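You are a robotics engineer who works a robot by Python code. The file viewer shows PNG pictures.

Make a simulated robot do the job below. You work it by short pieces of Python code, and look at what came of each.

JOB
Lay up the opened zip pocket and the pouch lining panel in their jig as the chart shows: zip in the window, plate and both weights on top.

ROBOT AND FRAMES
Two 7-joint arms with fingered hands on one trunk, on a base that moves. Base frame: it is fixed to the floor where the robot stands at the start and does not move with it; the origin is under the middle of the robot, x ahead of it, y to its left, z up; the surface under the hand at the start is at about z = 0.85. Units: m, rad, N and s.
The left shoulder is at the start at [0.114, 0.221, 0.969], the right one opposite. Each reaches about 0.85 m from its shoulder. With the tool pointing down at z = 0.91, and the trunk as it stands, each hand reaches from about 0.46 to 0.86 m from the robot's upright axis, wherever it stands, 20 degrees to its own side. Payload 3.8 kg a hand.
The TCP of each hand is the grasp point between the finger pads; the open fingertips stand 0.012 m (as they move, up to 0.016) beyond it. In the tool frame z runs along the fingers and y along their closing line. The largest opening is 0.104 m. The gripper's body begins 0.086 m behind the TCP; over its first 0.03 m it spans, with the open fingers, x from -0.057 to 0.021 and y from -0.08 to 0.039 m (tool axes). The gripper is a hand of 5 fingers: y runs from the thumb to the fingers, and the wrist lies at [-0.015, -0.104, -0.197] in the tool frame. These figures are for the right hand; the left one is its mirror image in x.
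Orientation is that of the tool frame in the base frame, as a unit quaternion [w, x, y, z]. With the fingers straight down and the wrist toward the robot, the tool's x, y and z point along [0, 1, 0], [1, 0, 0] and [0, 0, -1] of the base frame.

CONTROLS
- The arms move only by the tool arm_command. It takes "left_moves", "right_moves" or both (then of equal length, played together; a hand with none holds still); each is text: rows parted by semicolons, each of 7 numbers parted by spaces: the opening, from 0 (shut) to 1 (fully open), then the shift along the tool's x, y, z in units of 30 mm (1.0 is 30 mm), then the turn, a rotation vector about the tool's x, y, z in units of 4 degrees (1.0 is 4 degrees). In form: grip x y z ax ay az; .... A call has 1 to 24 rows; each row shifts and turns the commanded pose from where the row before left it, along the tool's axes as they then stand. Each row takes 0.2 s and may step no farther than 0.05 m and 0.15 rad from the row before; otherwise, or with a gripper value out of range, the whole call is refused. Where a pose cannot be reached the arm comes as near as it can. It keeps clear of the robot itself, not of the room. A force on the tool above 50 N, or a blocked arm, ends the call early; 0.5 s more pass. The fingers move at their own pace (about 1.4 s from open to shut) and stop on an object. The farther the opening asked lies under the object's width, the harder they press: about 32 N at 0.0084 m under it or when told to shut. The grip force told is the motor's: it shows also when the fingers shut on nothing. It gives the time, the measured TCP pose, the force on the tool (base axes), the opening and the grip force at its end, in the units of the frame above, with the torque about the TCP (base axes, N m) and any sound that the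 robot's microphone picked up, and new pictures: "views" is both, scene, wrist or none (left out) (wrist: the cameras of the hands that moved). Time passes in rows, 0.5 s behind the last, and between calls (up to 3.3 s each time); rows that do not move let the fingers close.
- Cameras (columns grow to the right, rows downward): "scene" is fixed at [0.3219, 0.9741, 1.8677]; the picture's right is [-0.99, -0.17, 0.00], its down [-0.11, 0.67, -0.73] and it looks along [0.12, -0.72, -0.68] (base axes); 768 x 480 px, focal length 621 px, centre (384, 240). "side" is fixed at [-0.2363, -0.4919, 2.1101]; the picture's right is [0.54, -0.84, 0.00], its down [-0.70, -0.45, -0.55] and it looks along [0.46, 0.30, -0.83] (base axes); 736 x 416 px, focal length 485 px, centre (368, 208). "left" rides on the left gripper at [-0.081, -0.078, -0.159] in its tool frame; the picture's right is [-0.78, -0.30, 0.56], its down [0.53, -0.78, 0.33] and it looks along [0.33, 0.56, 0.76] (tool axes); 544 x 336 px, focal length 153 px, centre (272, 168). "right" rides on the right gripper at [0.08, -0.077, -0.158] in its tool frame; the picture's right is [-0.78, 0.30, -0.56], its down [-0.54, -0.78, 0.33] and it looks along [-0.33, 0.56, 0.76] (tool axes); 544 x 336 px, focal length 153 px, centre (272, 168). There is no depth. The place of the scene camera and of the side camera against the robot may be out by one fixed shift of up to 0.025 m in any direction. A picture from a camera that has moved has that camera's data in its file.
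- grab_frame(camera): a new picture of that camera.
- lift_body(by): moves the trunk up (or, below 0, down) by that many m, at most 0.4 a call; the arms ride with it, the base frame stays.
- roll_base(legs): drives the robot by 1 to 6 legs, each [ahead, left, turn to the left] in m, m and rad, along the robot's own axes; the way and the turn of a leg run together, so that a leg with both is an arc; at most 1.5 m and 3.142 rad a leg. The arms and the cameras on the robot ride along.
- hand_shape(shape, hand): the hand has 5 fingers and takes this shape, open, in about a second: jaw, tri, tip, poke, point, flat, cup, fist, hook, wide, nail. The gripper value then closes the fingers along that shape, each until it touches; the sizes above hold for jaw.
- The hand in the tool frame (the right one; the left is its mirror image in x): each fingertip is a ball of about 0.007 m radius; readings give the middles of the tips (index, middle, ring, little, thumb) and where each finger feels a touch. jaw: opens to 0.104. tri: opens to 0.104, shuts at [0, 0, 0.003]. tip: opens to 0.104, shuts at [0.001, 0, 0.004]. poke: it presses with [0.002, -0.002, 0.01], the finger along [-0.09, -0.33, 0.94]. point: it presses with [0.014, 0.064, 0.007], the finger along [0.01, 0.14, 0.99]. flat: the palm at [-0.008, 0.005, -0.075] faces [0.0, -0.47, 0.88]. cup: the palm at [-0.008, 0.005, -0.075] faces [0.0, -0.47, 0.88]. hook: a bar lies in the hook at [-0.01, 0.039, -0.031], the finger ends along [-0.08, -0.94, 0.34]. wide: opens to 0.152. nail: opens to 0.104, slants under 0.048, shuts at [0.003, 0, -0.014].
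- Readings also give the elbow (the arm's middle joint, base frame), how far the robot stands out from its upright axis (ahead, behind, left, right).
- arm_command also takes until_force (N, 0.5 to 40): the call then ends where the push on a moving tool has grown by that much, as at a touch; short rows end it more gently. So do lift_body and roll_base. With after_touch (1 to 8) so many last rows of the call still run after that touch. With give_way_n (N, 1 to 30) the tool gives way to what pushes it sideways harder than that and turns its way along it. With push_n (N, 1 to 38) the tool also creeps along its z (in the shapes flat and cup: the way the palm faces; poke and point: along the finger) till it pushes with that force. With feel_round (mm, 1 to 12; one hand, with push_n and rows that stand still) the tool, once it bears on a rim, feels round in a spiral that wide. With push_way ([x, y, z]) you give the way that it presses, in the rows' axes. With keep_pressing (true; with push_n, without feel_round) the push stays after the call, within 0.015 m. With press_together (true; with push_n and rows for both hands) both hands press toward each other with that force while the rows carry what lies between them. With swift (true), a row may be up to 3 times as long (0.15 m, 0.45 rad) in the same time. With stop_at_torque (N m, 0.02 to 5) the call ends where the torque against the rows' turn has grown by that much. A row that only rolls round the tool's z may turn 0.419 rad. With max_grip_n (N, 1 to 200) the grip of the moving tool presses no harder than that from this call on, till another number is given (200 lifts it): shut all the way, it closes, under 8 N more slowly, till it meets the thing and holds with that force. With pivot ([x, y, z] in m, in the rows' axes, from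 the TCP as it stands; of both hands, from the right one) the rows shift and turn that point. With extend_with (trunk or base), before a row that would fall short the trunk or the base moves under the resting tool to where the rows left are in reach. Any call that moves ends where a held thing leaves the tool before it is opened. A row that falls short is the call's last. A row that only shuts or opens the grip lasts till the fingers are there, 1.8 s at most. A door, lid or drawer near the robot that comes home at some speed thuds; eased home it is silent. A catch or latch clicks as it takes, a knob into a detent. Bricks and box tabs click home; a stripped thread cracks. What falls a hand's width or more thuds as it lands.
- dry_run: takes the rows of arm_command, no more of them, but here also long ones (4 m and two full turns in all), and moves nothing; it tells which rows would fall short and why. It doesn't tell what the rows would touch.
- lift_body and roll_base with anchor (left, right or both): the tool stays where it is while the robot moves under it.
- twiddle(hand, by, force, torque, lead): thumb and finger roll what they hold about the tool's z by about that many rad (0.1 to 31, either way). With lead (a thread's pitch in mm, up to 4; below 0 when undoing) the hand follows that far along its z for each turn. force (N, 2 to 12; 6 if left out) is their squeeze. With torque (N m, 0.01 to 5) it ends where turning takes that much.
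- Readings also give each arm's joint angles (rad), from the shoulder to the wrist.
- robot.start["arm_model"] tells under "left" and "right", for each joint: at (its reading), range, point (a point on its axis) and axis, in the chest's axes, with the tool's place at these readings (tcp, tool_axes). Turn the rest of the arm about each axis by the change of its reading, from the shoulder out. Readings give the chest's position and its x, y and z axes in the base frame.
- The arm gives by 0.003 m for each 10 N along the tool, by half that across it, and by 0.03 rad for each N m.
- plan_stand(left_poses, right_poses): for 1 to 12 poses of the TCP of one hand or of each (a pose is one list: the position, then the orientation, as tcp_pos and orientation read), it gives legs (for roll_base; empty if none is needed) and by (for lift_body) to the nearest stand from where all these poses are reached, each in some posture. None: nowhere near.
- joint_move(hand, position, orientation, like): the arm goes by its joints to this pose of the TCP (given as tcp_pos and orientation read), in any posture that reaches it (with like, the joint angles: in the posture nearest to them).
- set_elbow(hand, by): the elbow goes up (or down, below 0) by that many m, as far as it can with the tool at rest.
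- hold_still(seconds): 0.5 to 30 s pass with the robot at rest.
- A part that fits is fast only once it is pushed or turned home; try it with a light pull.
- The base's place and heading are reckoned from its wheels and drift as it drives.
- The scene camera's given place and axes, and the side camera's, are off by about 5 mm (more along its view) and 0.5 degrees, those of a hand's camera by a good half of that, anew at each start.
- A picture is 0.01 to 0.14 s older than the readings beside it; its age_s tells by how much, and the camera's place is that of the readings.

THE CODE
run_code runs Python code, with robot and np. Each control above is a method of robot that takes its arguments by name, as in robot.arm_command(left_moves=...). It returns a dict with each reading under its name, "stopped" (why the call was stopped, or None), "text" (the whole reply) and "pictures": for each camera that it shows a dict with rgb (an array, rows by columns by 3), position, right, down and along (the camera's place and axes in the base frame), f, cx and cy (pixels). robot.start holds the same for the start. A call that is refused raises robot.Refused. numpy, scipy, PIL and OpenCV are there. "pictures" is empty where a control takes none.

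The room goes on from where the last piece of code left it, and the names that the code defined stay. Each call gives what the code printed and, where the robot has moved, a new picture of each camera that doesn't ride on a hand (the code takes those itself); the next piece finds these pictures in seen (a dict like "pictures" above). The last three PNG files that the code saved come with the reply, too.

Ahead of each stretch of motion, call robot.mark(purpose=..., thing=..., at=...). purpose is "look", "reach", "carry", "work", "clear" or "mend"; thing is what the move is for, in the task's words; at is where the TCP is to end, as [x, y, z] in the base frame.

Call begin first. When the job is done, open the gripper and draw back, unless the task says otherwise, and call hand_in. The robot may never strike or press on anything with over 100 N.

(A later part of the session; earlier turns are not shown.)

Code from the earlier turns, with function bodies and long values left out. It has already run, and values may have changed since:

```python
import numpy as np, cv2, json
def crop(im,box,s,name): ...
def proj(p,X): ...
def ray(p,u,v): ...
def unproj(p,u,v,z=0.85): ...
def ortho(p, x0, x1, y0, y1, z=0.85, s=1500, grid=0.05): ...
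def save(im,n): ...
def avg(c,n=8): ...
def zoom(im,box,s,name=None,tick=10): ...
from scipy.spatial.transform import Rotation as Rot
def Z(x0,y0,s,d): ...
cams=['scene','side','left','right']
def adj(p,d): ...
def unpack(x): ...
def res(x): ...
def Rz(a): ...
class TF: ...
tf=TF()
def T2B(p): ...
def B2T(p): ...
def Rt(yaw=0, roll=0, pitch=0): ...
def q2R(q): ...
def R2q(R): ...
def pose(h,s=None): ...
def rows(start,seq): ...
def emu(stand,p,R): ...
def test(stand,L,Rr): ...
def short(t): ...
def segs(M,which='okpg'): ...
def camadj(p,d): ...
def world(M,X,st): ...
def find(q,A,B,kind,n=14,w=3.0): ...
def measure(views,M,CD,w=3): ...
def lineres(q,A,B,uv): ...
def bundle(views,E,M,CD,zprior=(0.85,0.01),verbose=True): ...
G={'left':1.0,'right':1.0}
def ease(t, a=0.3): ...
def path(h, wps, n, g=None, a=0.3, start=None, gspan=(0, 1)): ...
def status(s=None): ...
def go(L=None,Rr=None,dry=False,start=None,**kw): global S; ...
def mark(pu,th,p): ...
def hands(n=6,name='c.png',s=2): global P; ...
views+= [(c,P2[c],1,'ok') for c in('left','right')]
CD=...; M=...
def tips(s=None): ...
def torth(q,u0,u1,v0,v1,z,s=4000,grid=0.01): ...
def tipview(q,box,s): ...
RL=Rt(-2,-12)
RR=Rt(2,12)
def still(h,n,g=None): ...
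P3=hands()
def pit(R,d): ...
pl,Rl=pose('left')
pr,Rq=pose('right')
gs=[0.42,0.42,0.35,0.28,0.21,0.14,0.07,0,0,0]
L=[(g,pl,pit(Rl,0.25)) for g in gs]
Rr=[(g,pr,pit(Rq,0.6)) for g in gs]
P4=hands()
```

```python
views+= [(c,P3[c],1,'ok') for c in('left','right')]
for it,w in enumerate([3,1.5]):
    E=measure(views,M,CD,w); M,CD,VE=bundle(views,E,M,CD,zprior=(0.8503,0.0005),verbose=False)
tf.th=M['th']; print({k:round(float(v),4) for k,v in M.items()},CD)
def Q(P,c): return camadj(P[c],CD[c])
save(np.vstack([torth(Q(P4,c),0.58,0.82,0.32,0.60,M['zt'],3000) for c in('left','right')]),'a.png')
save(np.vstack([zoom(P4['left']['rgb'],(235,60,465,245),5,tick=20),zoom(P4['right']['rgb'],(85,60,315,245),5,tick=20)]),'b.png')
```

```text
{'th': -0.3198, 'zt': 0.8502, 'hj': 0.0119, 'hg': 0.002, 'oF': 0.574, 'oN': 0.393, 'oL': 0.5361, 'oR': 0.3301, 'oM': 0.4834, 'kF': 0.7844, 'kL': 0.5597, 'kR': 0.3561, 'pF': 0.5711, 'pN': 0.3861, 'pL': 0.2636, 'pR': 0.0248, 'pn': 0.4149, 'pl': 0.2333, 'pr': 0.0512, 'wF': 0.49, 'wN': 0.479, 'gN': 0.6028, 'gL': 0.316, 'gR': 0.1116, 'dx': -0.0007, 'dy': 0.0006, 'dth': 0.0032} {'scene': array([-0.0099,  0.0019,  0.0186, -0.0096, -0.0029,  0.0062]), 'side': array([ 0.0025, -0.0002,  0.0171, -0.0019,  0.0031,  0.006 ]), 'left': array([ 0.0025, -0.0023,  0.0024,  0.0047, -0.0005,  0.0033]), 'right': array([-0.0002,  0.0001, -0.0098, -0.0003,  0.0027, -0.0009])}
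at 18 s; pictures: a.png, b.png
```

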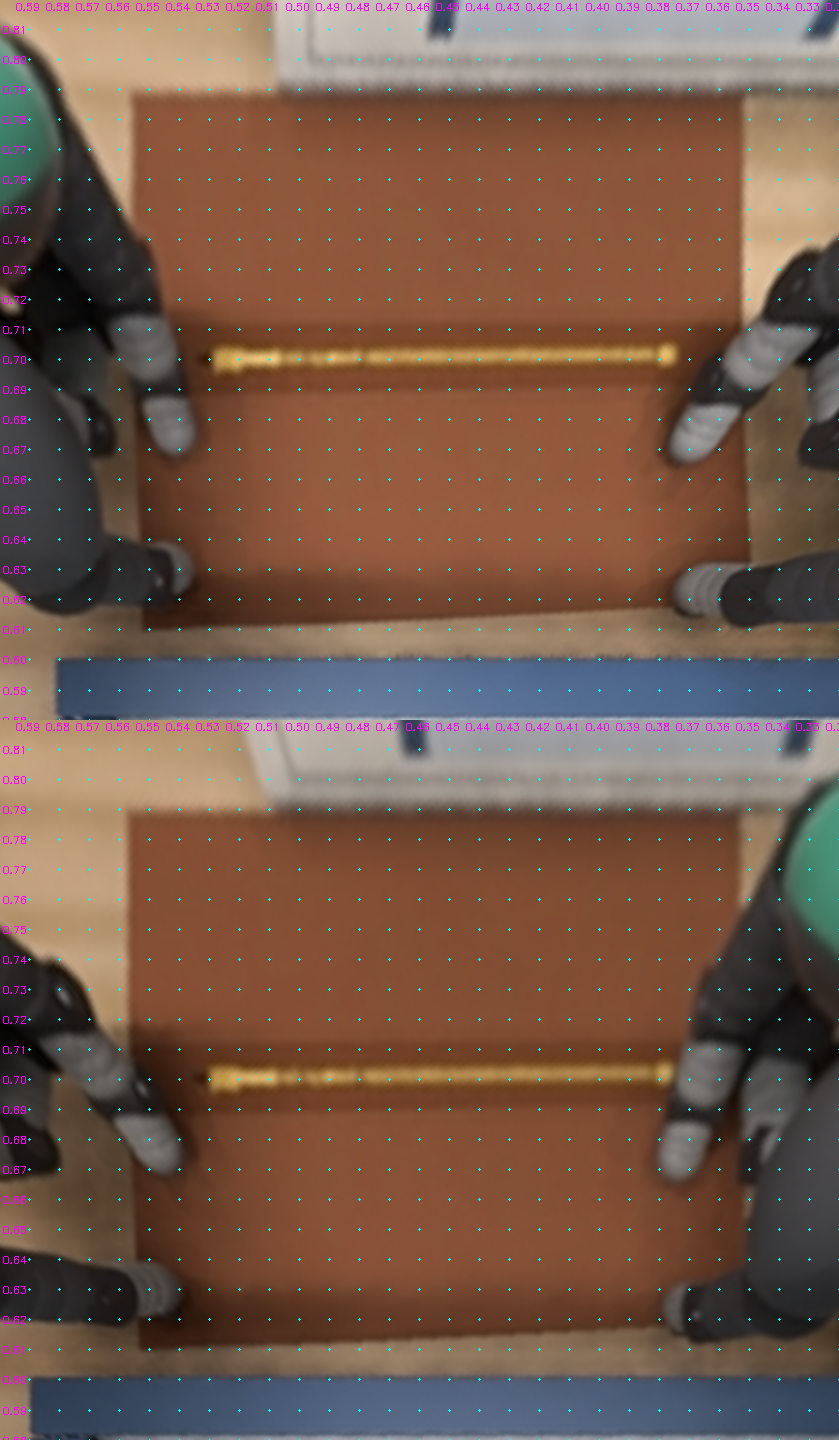

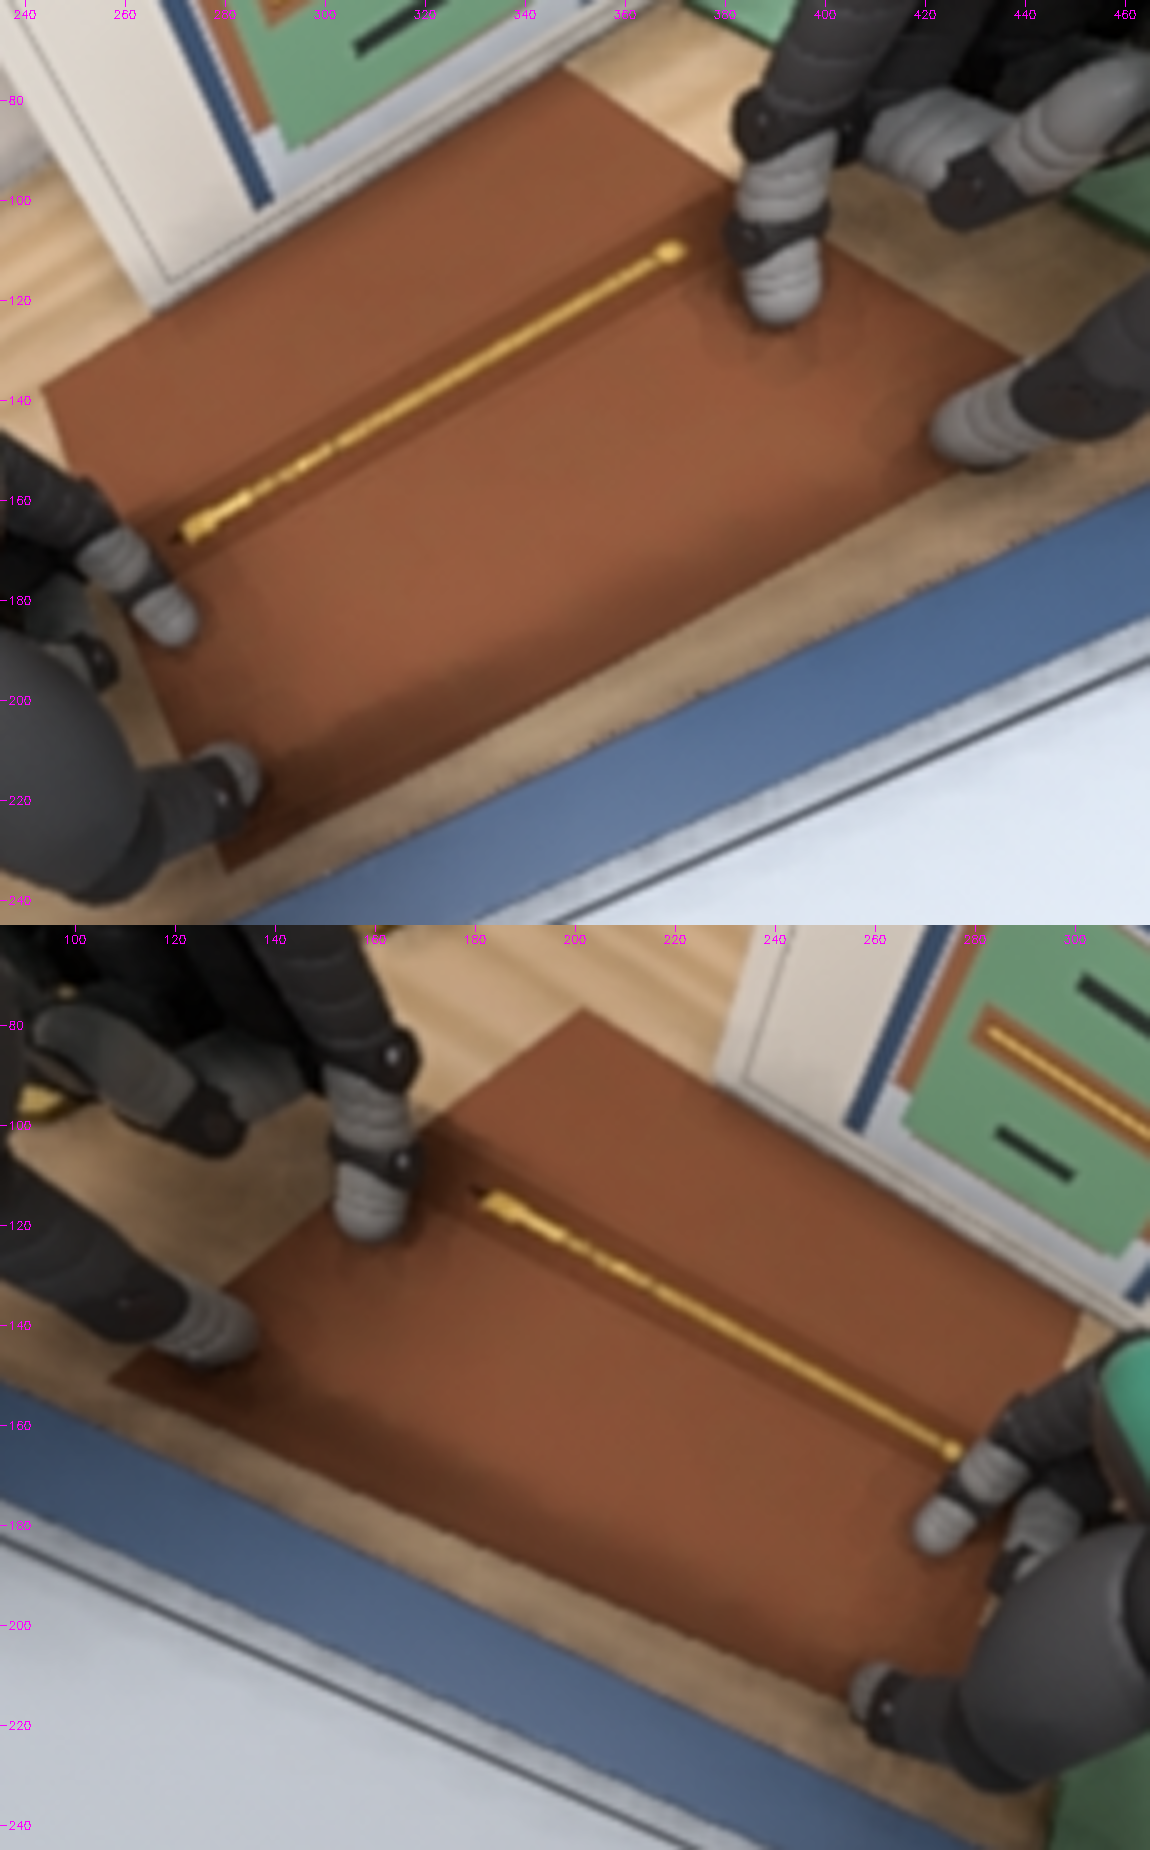

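```python
mark('work','zip pocket',[0.648,0.542,0.862])
go(still('left',3,0.0),still('right',3,0.0),push_n=5)
P5=hands()
save(np.vstack([zoom(P5['left']['rgb'],(235,60,465,245),5,tick=20),zoom(P5['right']['rgb'],(85,60,315,245),5,tick=20)]),'c.png')
```

```text
t 19.6 stopped: None
left tcp [0.649  0.5422 0.8634] ypr [ -2.1 -11.9   0.2] F [0.6966 0.4413 5.2   ] T [-0.0126  0.0063 -0.01  ] w 0.0 gf 10.6
   index [0.6541 0.5385 0.8603] thumb [0.6398 0.5416 0.8587] tool [-0.0028  0.0053  0.0037] [ 0.0001 -0.0091  0.0048] q [1.911, 0.908, -1.276, 1.438, 1.372, -1.176, 0.557]
right tcp [0.6448 0.3729 0.8631] ypr [ 1.9 12.7  0.8] F [-0.9487  0.0019  5.4   ] T [-0.0062  0.0506  0.    ] w 0.0 gf 15.8
   index [0.6495 0.3748 0.8594] thumb [0.6389 0.3723 0.8591] tool [0.0009 0.0048 0.0039] [-0.0012 -0.0058  0.0039] q [2.087, 0.183, -1.524, 1.175, -1.904, 1.178, -2.039]
  > left_mean force: [-0.73, 0.32, 5.59]
  > right_mean force: [0.13, 0.19, 5.53]
  > left joints allow a turn about the tool's z of: [1.396, -1.745]
  > right joints allow a turn about the tool's z of: [0.873, -0.698]
at 21 s; pictures: scene, side, c.png
```

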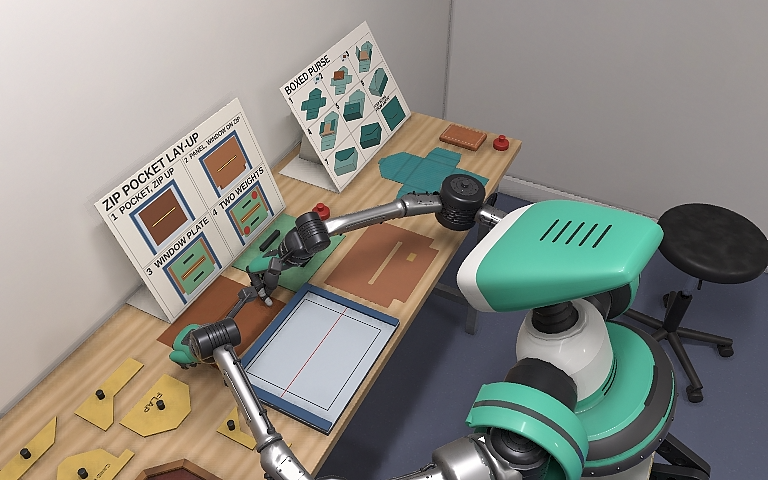

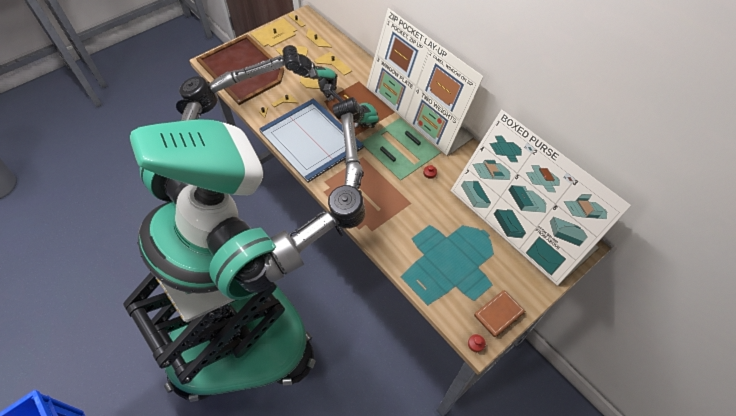

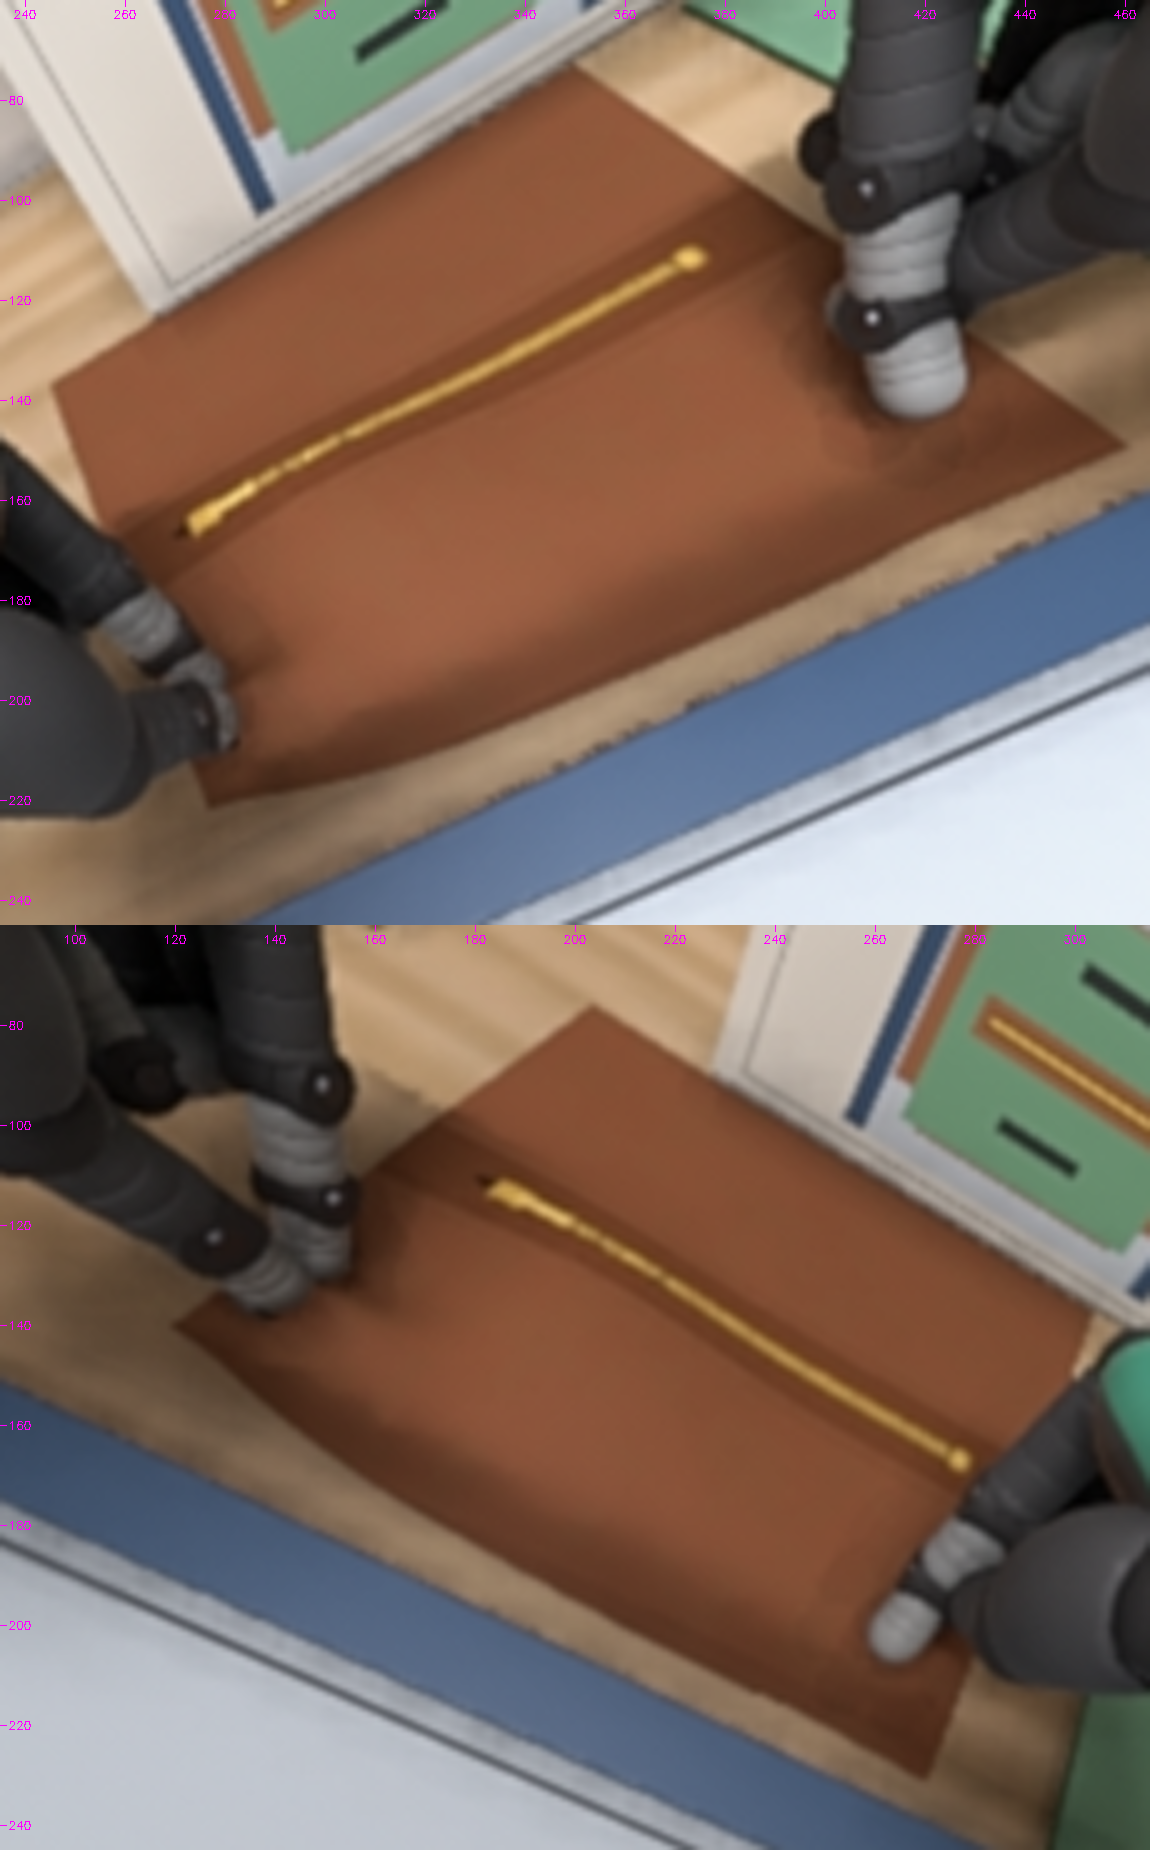

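```python
S=robot.hold_still(seconds=0.5); status()
P5=hands()
save(np.vstack([torth(Q(P5,c),0.58,0.82,0.32,0.60,M['zt'],3000) for c in('left','right')]),'a.png')
save(np.hstack([zoom(P5['right']['rgb'],(105,95,185,165),9,tick=20),zoom(P5['left']['rgb'],(385,90,465,160),9,tick=20)]),'b.png')
```

```text
t 22.0 stopped: None
left tcp [0.649  0.5424 0.8628] ypr [ -2.1 -11.9   0.2] F [-0.3483 -0.2207  5.5   ] T [-0.0126  0.038   0.02  ] w 0.0 gf 31.5
   index [0.653  0.5394 0.8589] thumb [0.642  0.5415 0.859 ] tool [-0.002   0.0041  0.0044] [-0.0003 -0.007   0.004 ] q [1.911, 0.909, -1.276, 1.438, 1.372, -1.176, 0.557]
right tcp [0.647  0.3721 0.8594] ypr [ 1.9 12.5  0.8] F [0.0949 0.0314 0.7   ] T [-0.0094  0.0285  0.03  ] w 0.0 gf 31.8
   index [0.6334 0.3754 0.8649] thumb [0.6577 0.3657 0.8615] tool [ 0.0048 -0.0136 -0.0044] [-0.0062  0.0104 -0.0037] q [2.084, 0.182, -1.527, 1.173, -1.906, 1.176, -2.037]
  > left_mean force: [-0.37, -0.4, 5.04]
  > right_mean force: [-0.1, 0.39, 0.46]
at 22 s; pictures: scene, side, c.png, a.png, b.png
```

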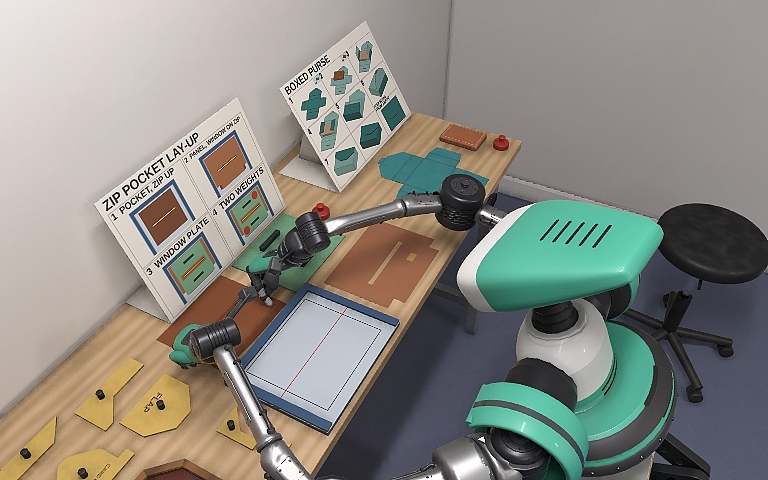

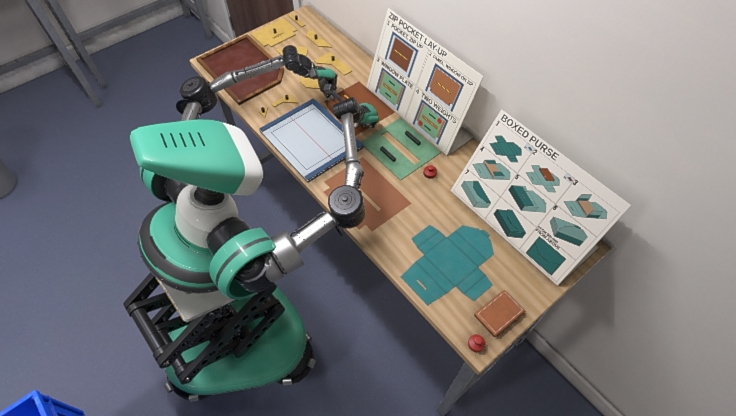

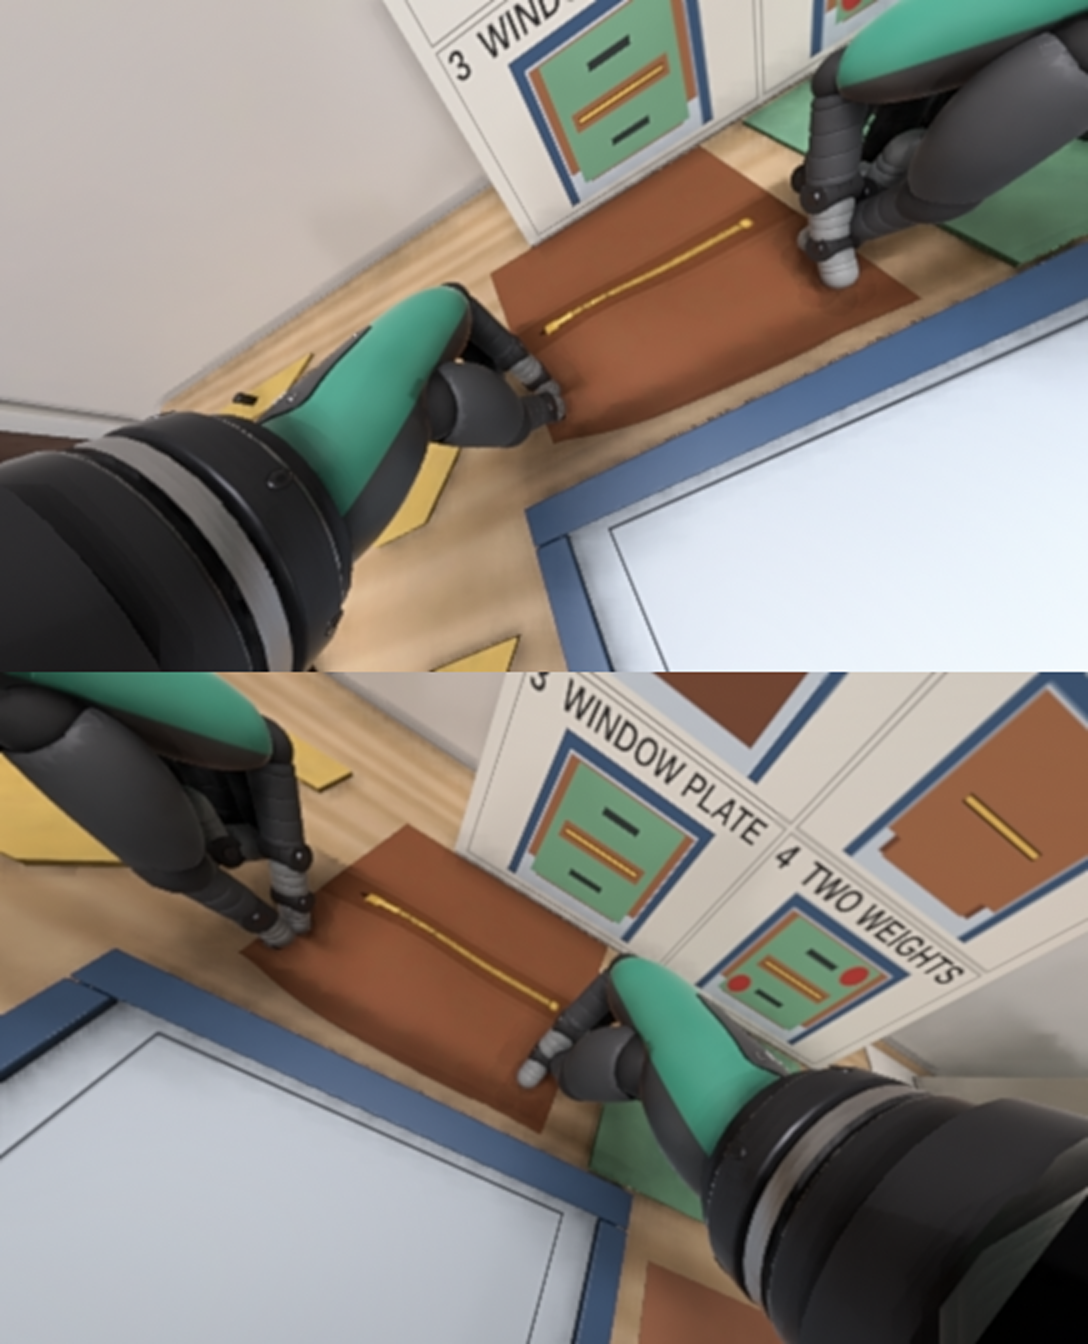

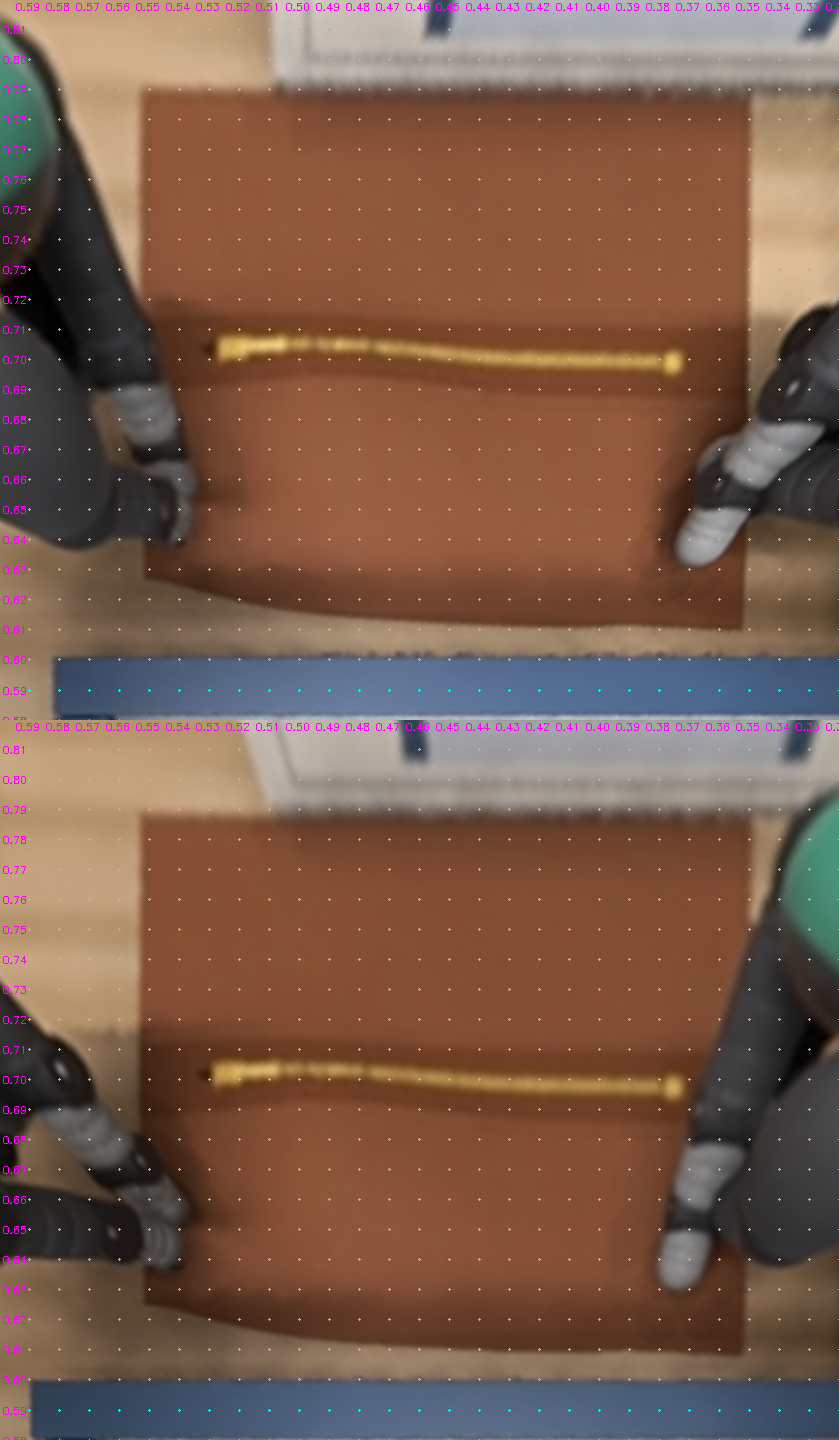

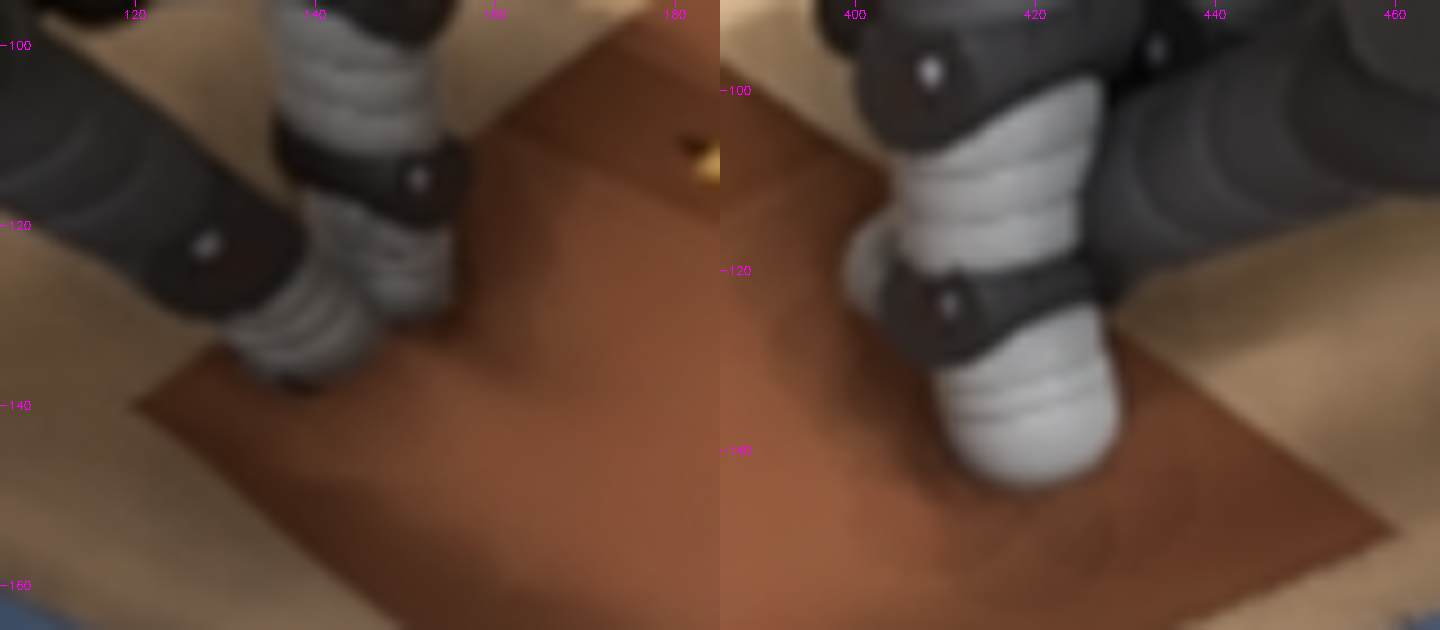

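```python
mark('mend','zip pocket',[0.649,0.372,0.874])
L=path('left',[([0.646,0.542,0.880],pose('left')[1])],6,g=0.0)
Rr=path('right',[([0.651,0.370,0.876],Rt(2,12,0.6))],6,g=0.45,gspan=(0.3,0.8))
go(L,Rr,max_grip_n=10)
P6=hands()
save(np.vstack([zoom(P6['left']['rgb'],(235,60,465,245),5,tick=20),zoom(P6['right']['rgb'],(85,60,315,245),5,tick=20)]),'c.png')
```

```text
t 23.7 stopped: None
left tcp [0.6478 0.5419 0.8766] ypr [ -2.1 -11.8   0.4] F [-0.4118 -0.347   0.3   ] T [-0.0062  0.0506 -0.01  ] w 0.0 gf 10.1
   index [0.6481 0.5383 0.8749] thumb [0.6419 0.5429 0.8722] tool [-0.0032  0.0004  0.0024] [ 0.0017 -0.0059  0.0042] q [1.93, 0.904, -1.262, 1.436, 1.377, -1.21, 0.557]
right tcp [0.6501 0.3694 0.8758] ypr [ 1.9 11.9  0.8] F [-0.0629  0.1899  0.2   ] T [0.0127 0.0253 0.    ] w 0.0445 gf 0.0
   index [0.6816 0.371  0.8708] thumb [0.6195 0.3692 0.8734] tool [-0.0005  0.0316  0.0045] [ 0.0003 -0.0306  0.003 ] q [2.108, 0.169, -1.513, 1.141, -1.888, 1.199, -2.068]
  > left joints allow a turn about the tool's z of: [1.396, -1.745]
  > right joints allow a turn about the tool's z of: [0.873, -0.698]
at 33 s; pictures: scene, side, c.png
```

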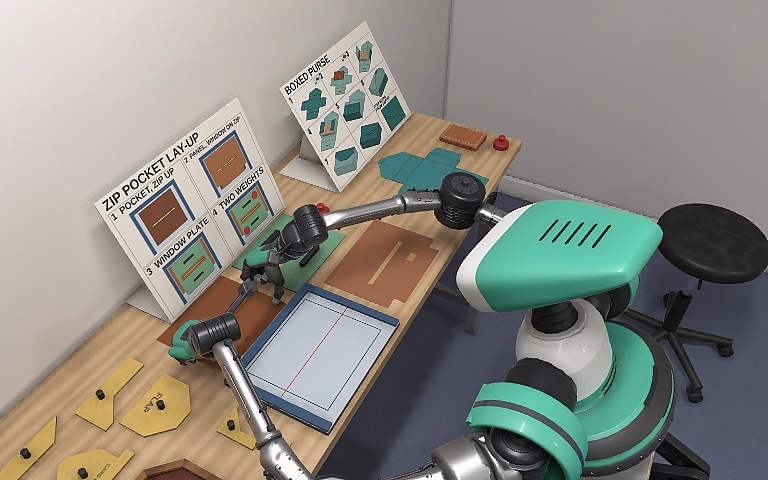

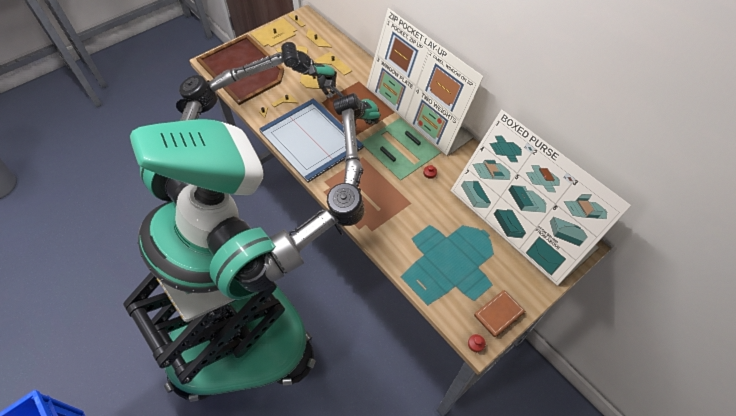

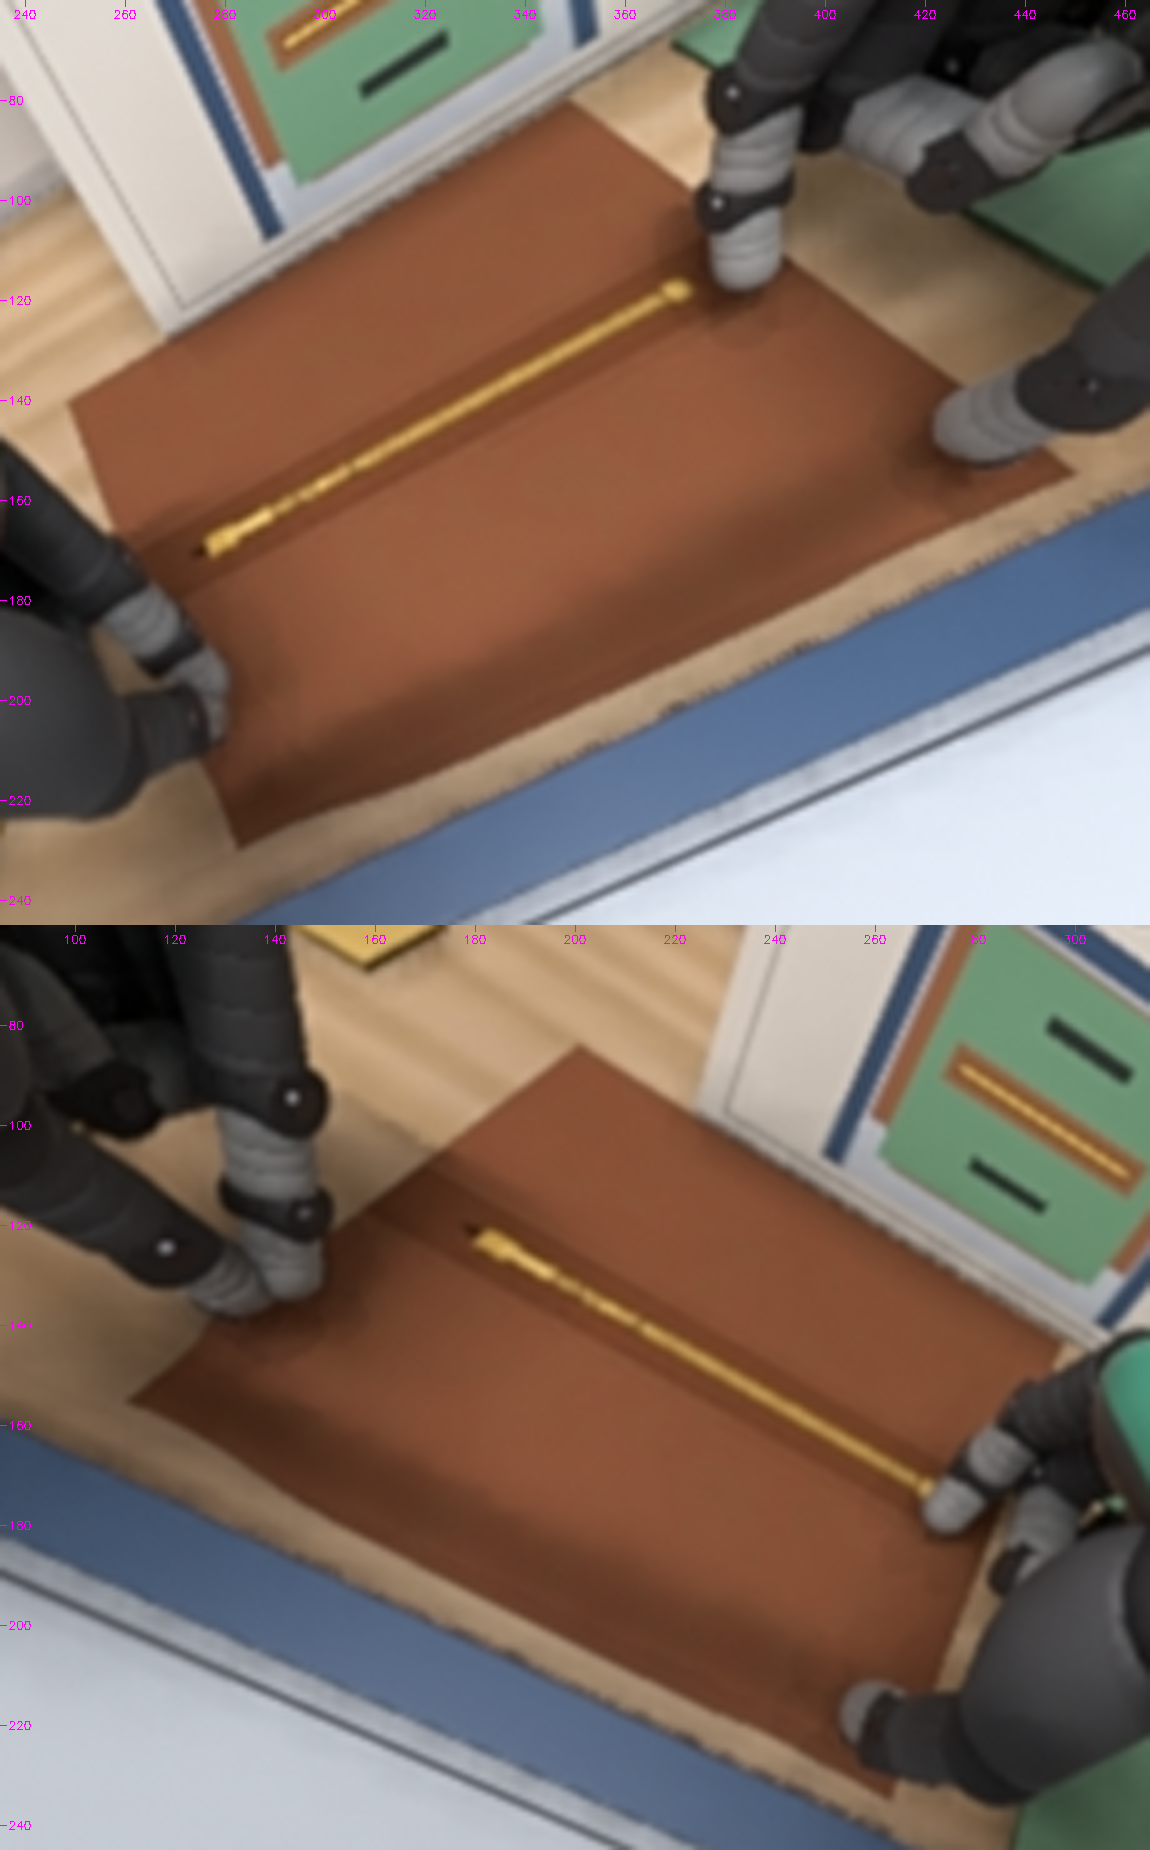

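```python
for c in('left','right'): print(c,B2T(P6[c]['position']))
P6={c:avg(c,2) for c in cams}
save(np.vstack([torth(Q(P6,c),0.58,0.82,0.32,0.60,M['zt'],3000) for c in('left','right')]),'a.png')
I=zoom(P6['scene']['rgb'],(160,220,330,380),6,tick=20)
for c in('left','right'):
    uv=proj(Q(P6,'scene'),P6[c]['position']); cv2.circle(I,(int((uv[0]-160)*6),int((uv[1]-220)*6)),4,(0,255,0),-1)
save(I,'b.png')
I=zoom(P6['side']['rgb'],(270,40,400,150),8,tick=20)
for c in('left','right'):
    uv=proj(Q(P6,'side'),P6[c]['position']); cv2.circle(I,(int((uv[0]-270)*8),int((uv[1]-40)*8)),4,(0,255,0),-1)
save(I,'c.png')
```

```text
left [0.5682 0.499  1.0488]
right [0.5737 0.4125 1.046 ]
at 33 s; pictures: a.png, b.png, c.png
```

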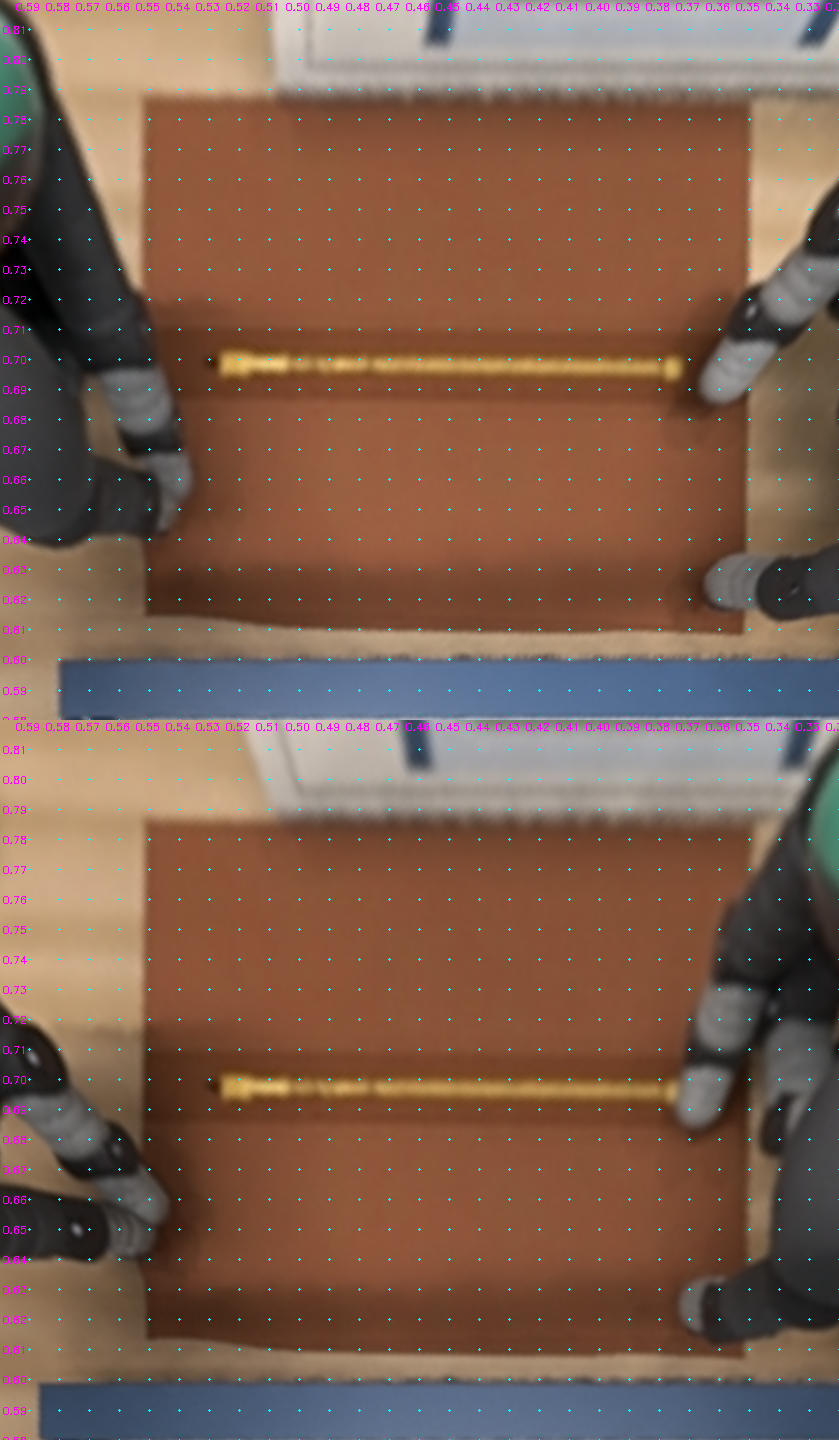

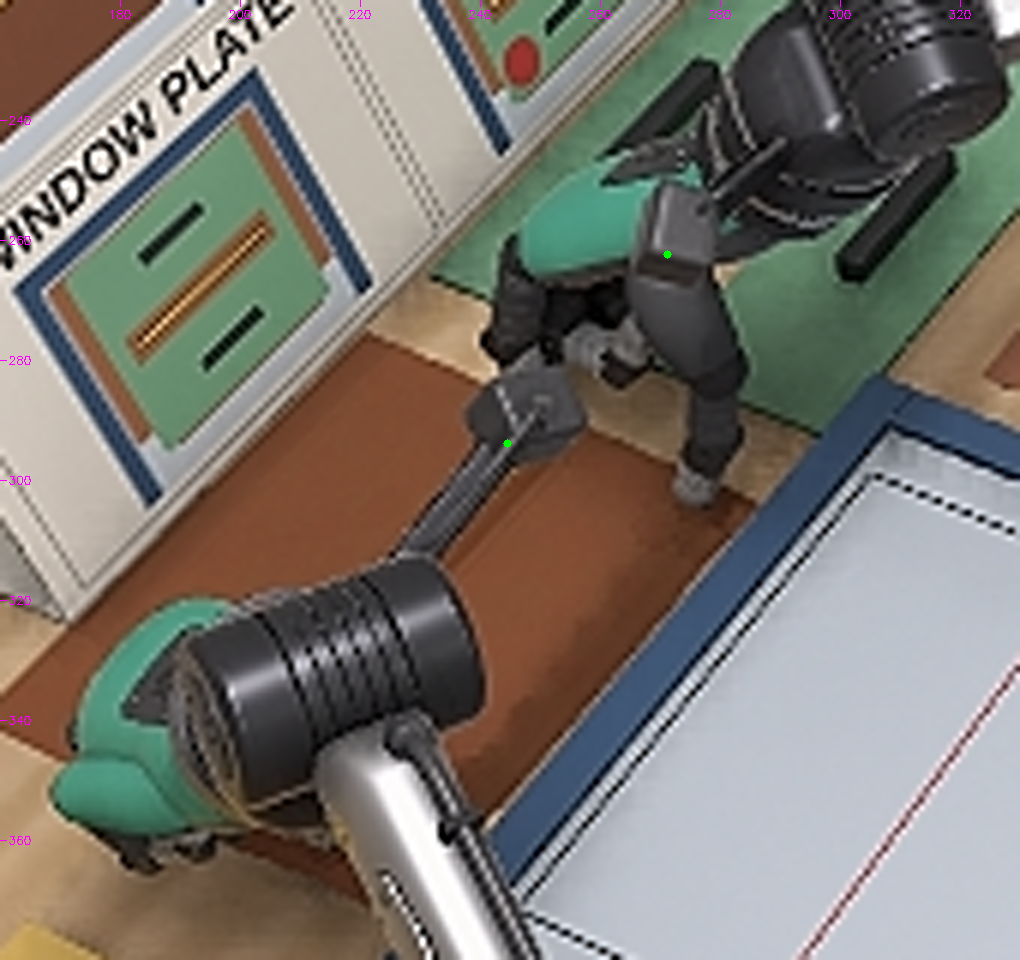

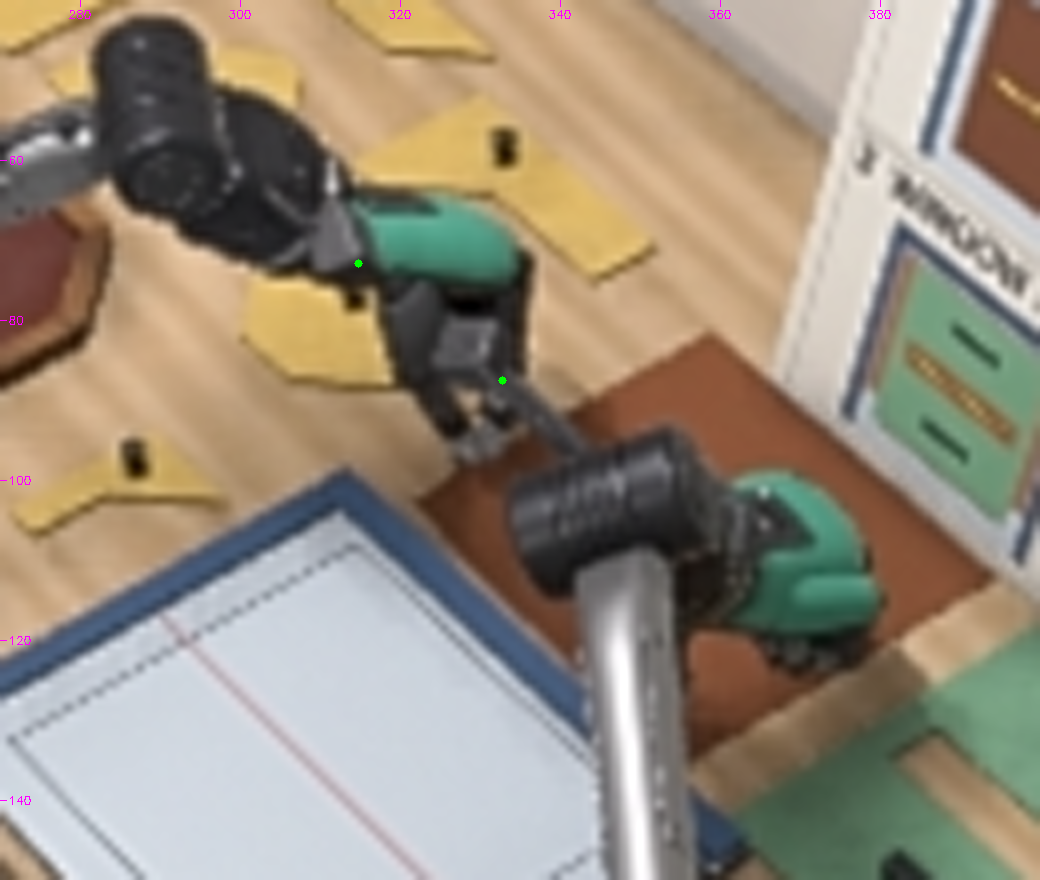

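```python
mark('mend','zip pocket',[0.678,0.525,0.862])
RL=Rt(-5,-10,0.5); RR=Rt(5,10,0.5)
L=path('left',[([0.678,0.525,0.875],RL)],5,g=0.8); Rr=path('right',[([0.678,0.376,0.875],RR)],5,g=0.8)
go(L,Rr)
S=robot.hand_shape(shape='tri',hand='left'); S=robot.hand_shape(shape='tri',hand='right'); G.update(left=1.0,right=1.0)
status(); print(S['left_fingertips'],S['right_fingertips'])
P7=hands(2)
```

```text
t 35.4 stopped: None
left tcp [0.6741 0.5268 0.876 ] ypr [ -4.7 -10.1   0.3] F [-0.1905 -0.3791 -0.2   ] T [-0.019  -0.0063  0.04  ] w 0.0844 gf 0.0
   index [0.7231 0.522  0.8716] thumb [0.6251 0.5304 0.8738] tool [0.0001 0.0493 0.0042] [-0.0001 -0.0491  0.0025] q [1.943, 0.782, -1.264, 1.285, 1.367, -1.21, 0.466]
right tcp [0.6792 0.3773 0.8744] ypr [5.1 9.9 0.2] F [-0.5696 -0.1886  0.    ] T [ 0.0158  0.0158 -0.05  ] w 0.0828 gf 0.0
   index [0.7273 0.382  0.8699] thumb [0.6299 0.3732 0.8714] tool [-0.0004  0.0483  0.0043] [-0.0002 -0.0495  0.0032] q [2.1, 0.047, -1.504, 0.894, -1.852, 1.161, -2.265]
  > left joints allow a turn about the tool's z of: [1.047, -1.571]
  > right joints allow a turn about the tool's z of: [0.524, -0.524]
t 37.5 stopped: None
left tcp [0.6745 0.5268 0.8763] ypr [ -4.7 -10.1   0.3] F [ 0.5677 -0.7601  0.9   ] T [-0.0253  0.0127 -0.03  ] w 0.103 gf 0.0
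   index [0.7277 0.5134 0.873 ] thumb [0.6149 0.5308 0.8749] tool [-0.0082  0.0542  0.0045] [-0.0007 -0.0597  0.0019] q [1.944, 0.78, -1.264, 1.281, 1.367, -1.21, 0.464]
right tcp [0.6792 0.3773 0.8744] ypr [5.1 9.9 0.2] F [-0.7903  0.1597 -0.5   ] T [ 0.0095  0.0031 -0.02  ] w 0.0929 gf 0.0
   index [0.7342 0.3914 0.8715] thumb [0.6207 0.3728 0.8734] tool [0.0085 0.056  0.0042] [ 0.0005 -0.0587  0.0014] q [2.1, 0.047, -1.504, 0.894, -1.852, 1.161, -2.265]
[[-0.0082, 0.0542, 0.0045], [0.0078, 0.0591, 0.0041], [0.0255, -0.007, -0.0541], [0.0365, -0.0084, -0.0616], [-0.0007, -0.0597, 0.0019]] [[0.0085, 0.056, 0.0042], [-0.009, 0.0525, 0.0044], [-0.0243, -0.0071, -0.0548], [-0.0363, -0.0077, -0.0611], [0.0005, -0.0587, 0.0014]]
at 38 s; pictures: scene, side, c.png
```

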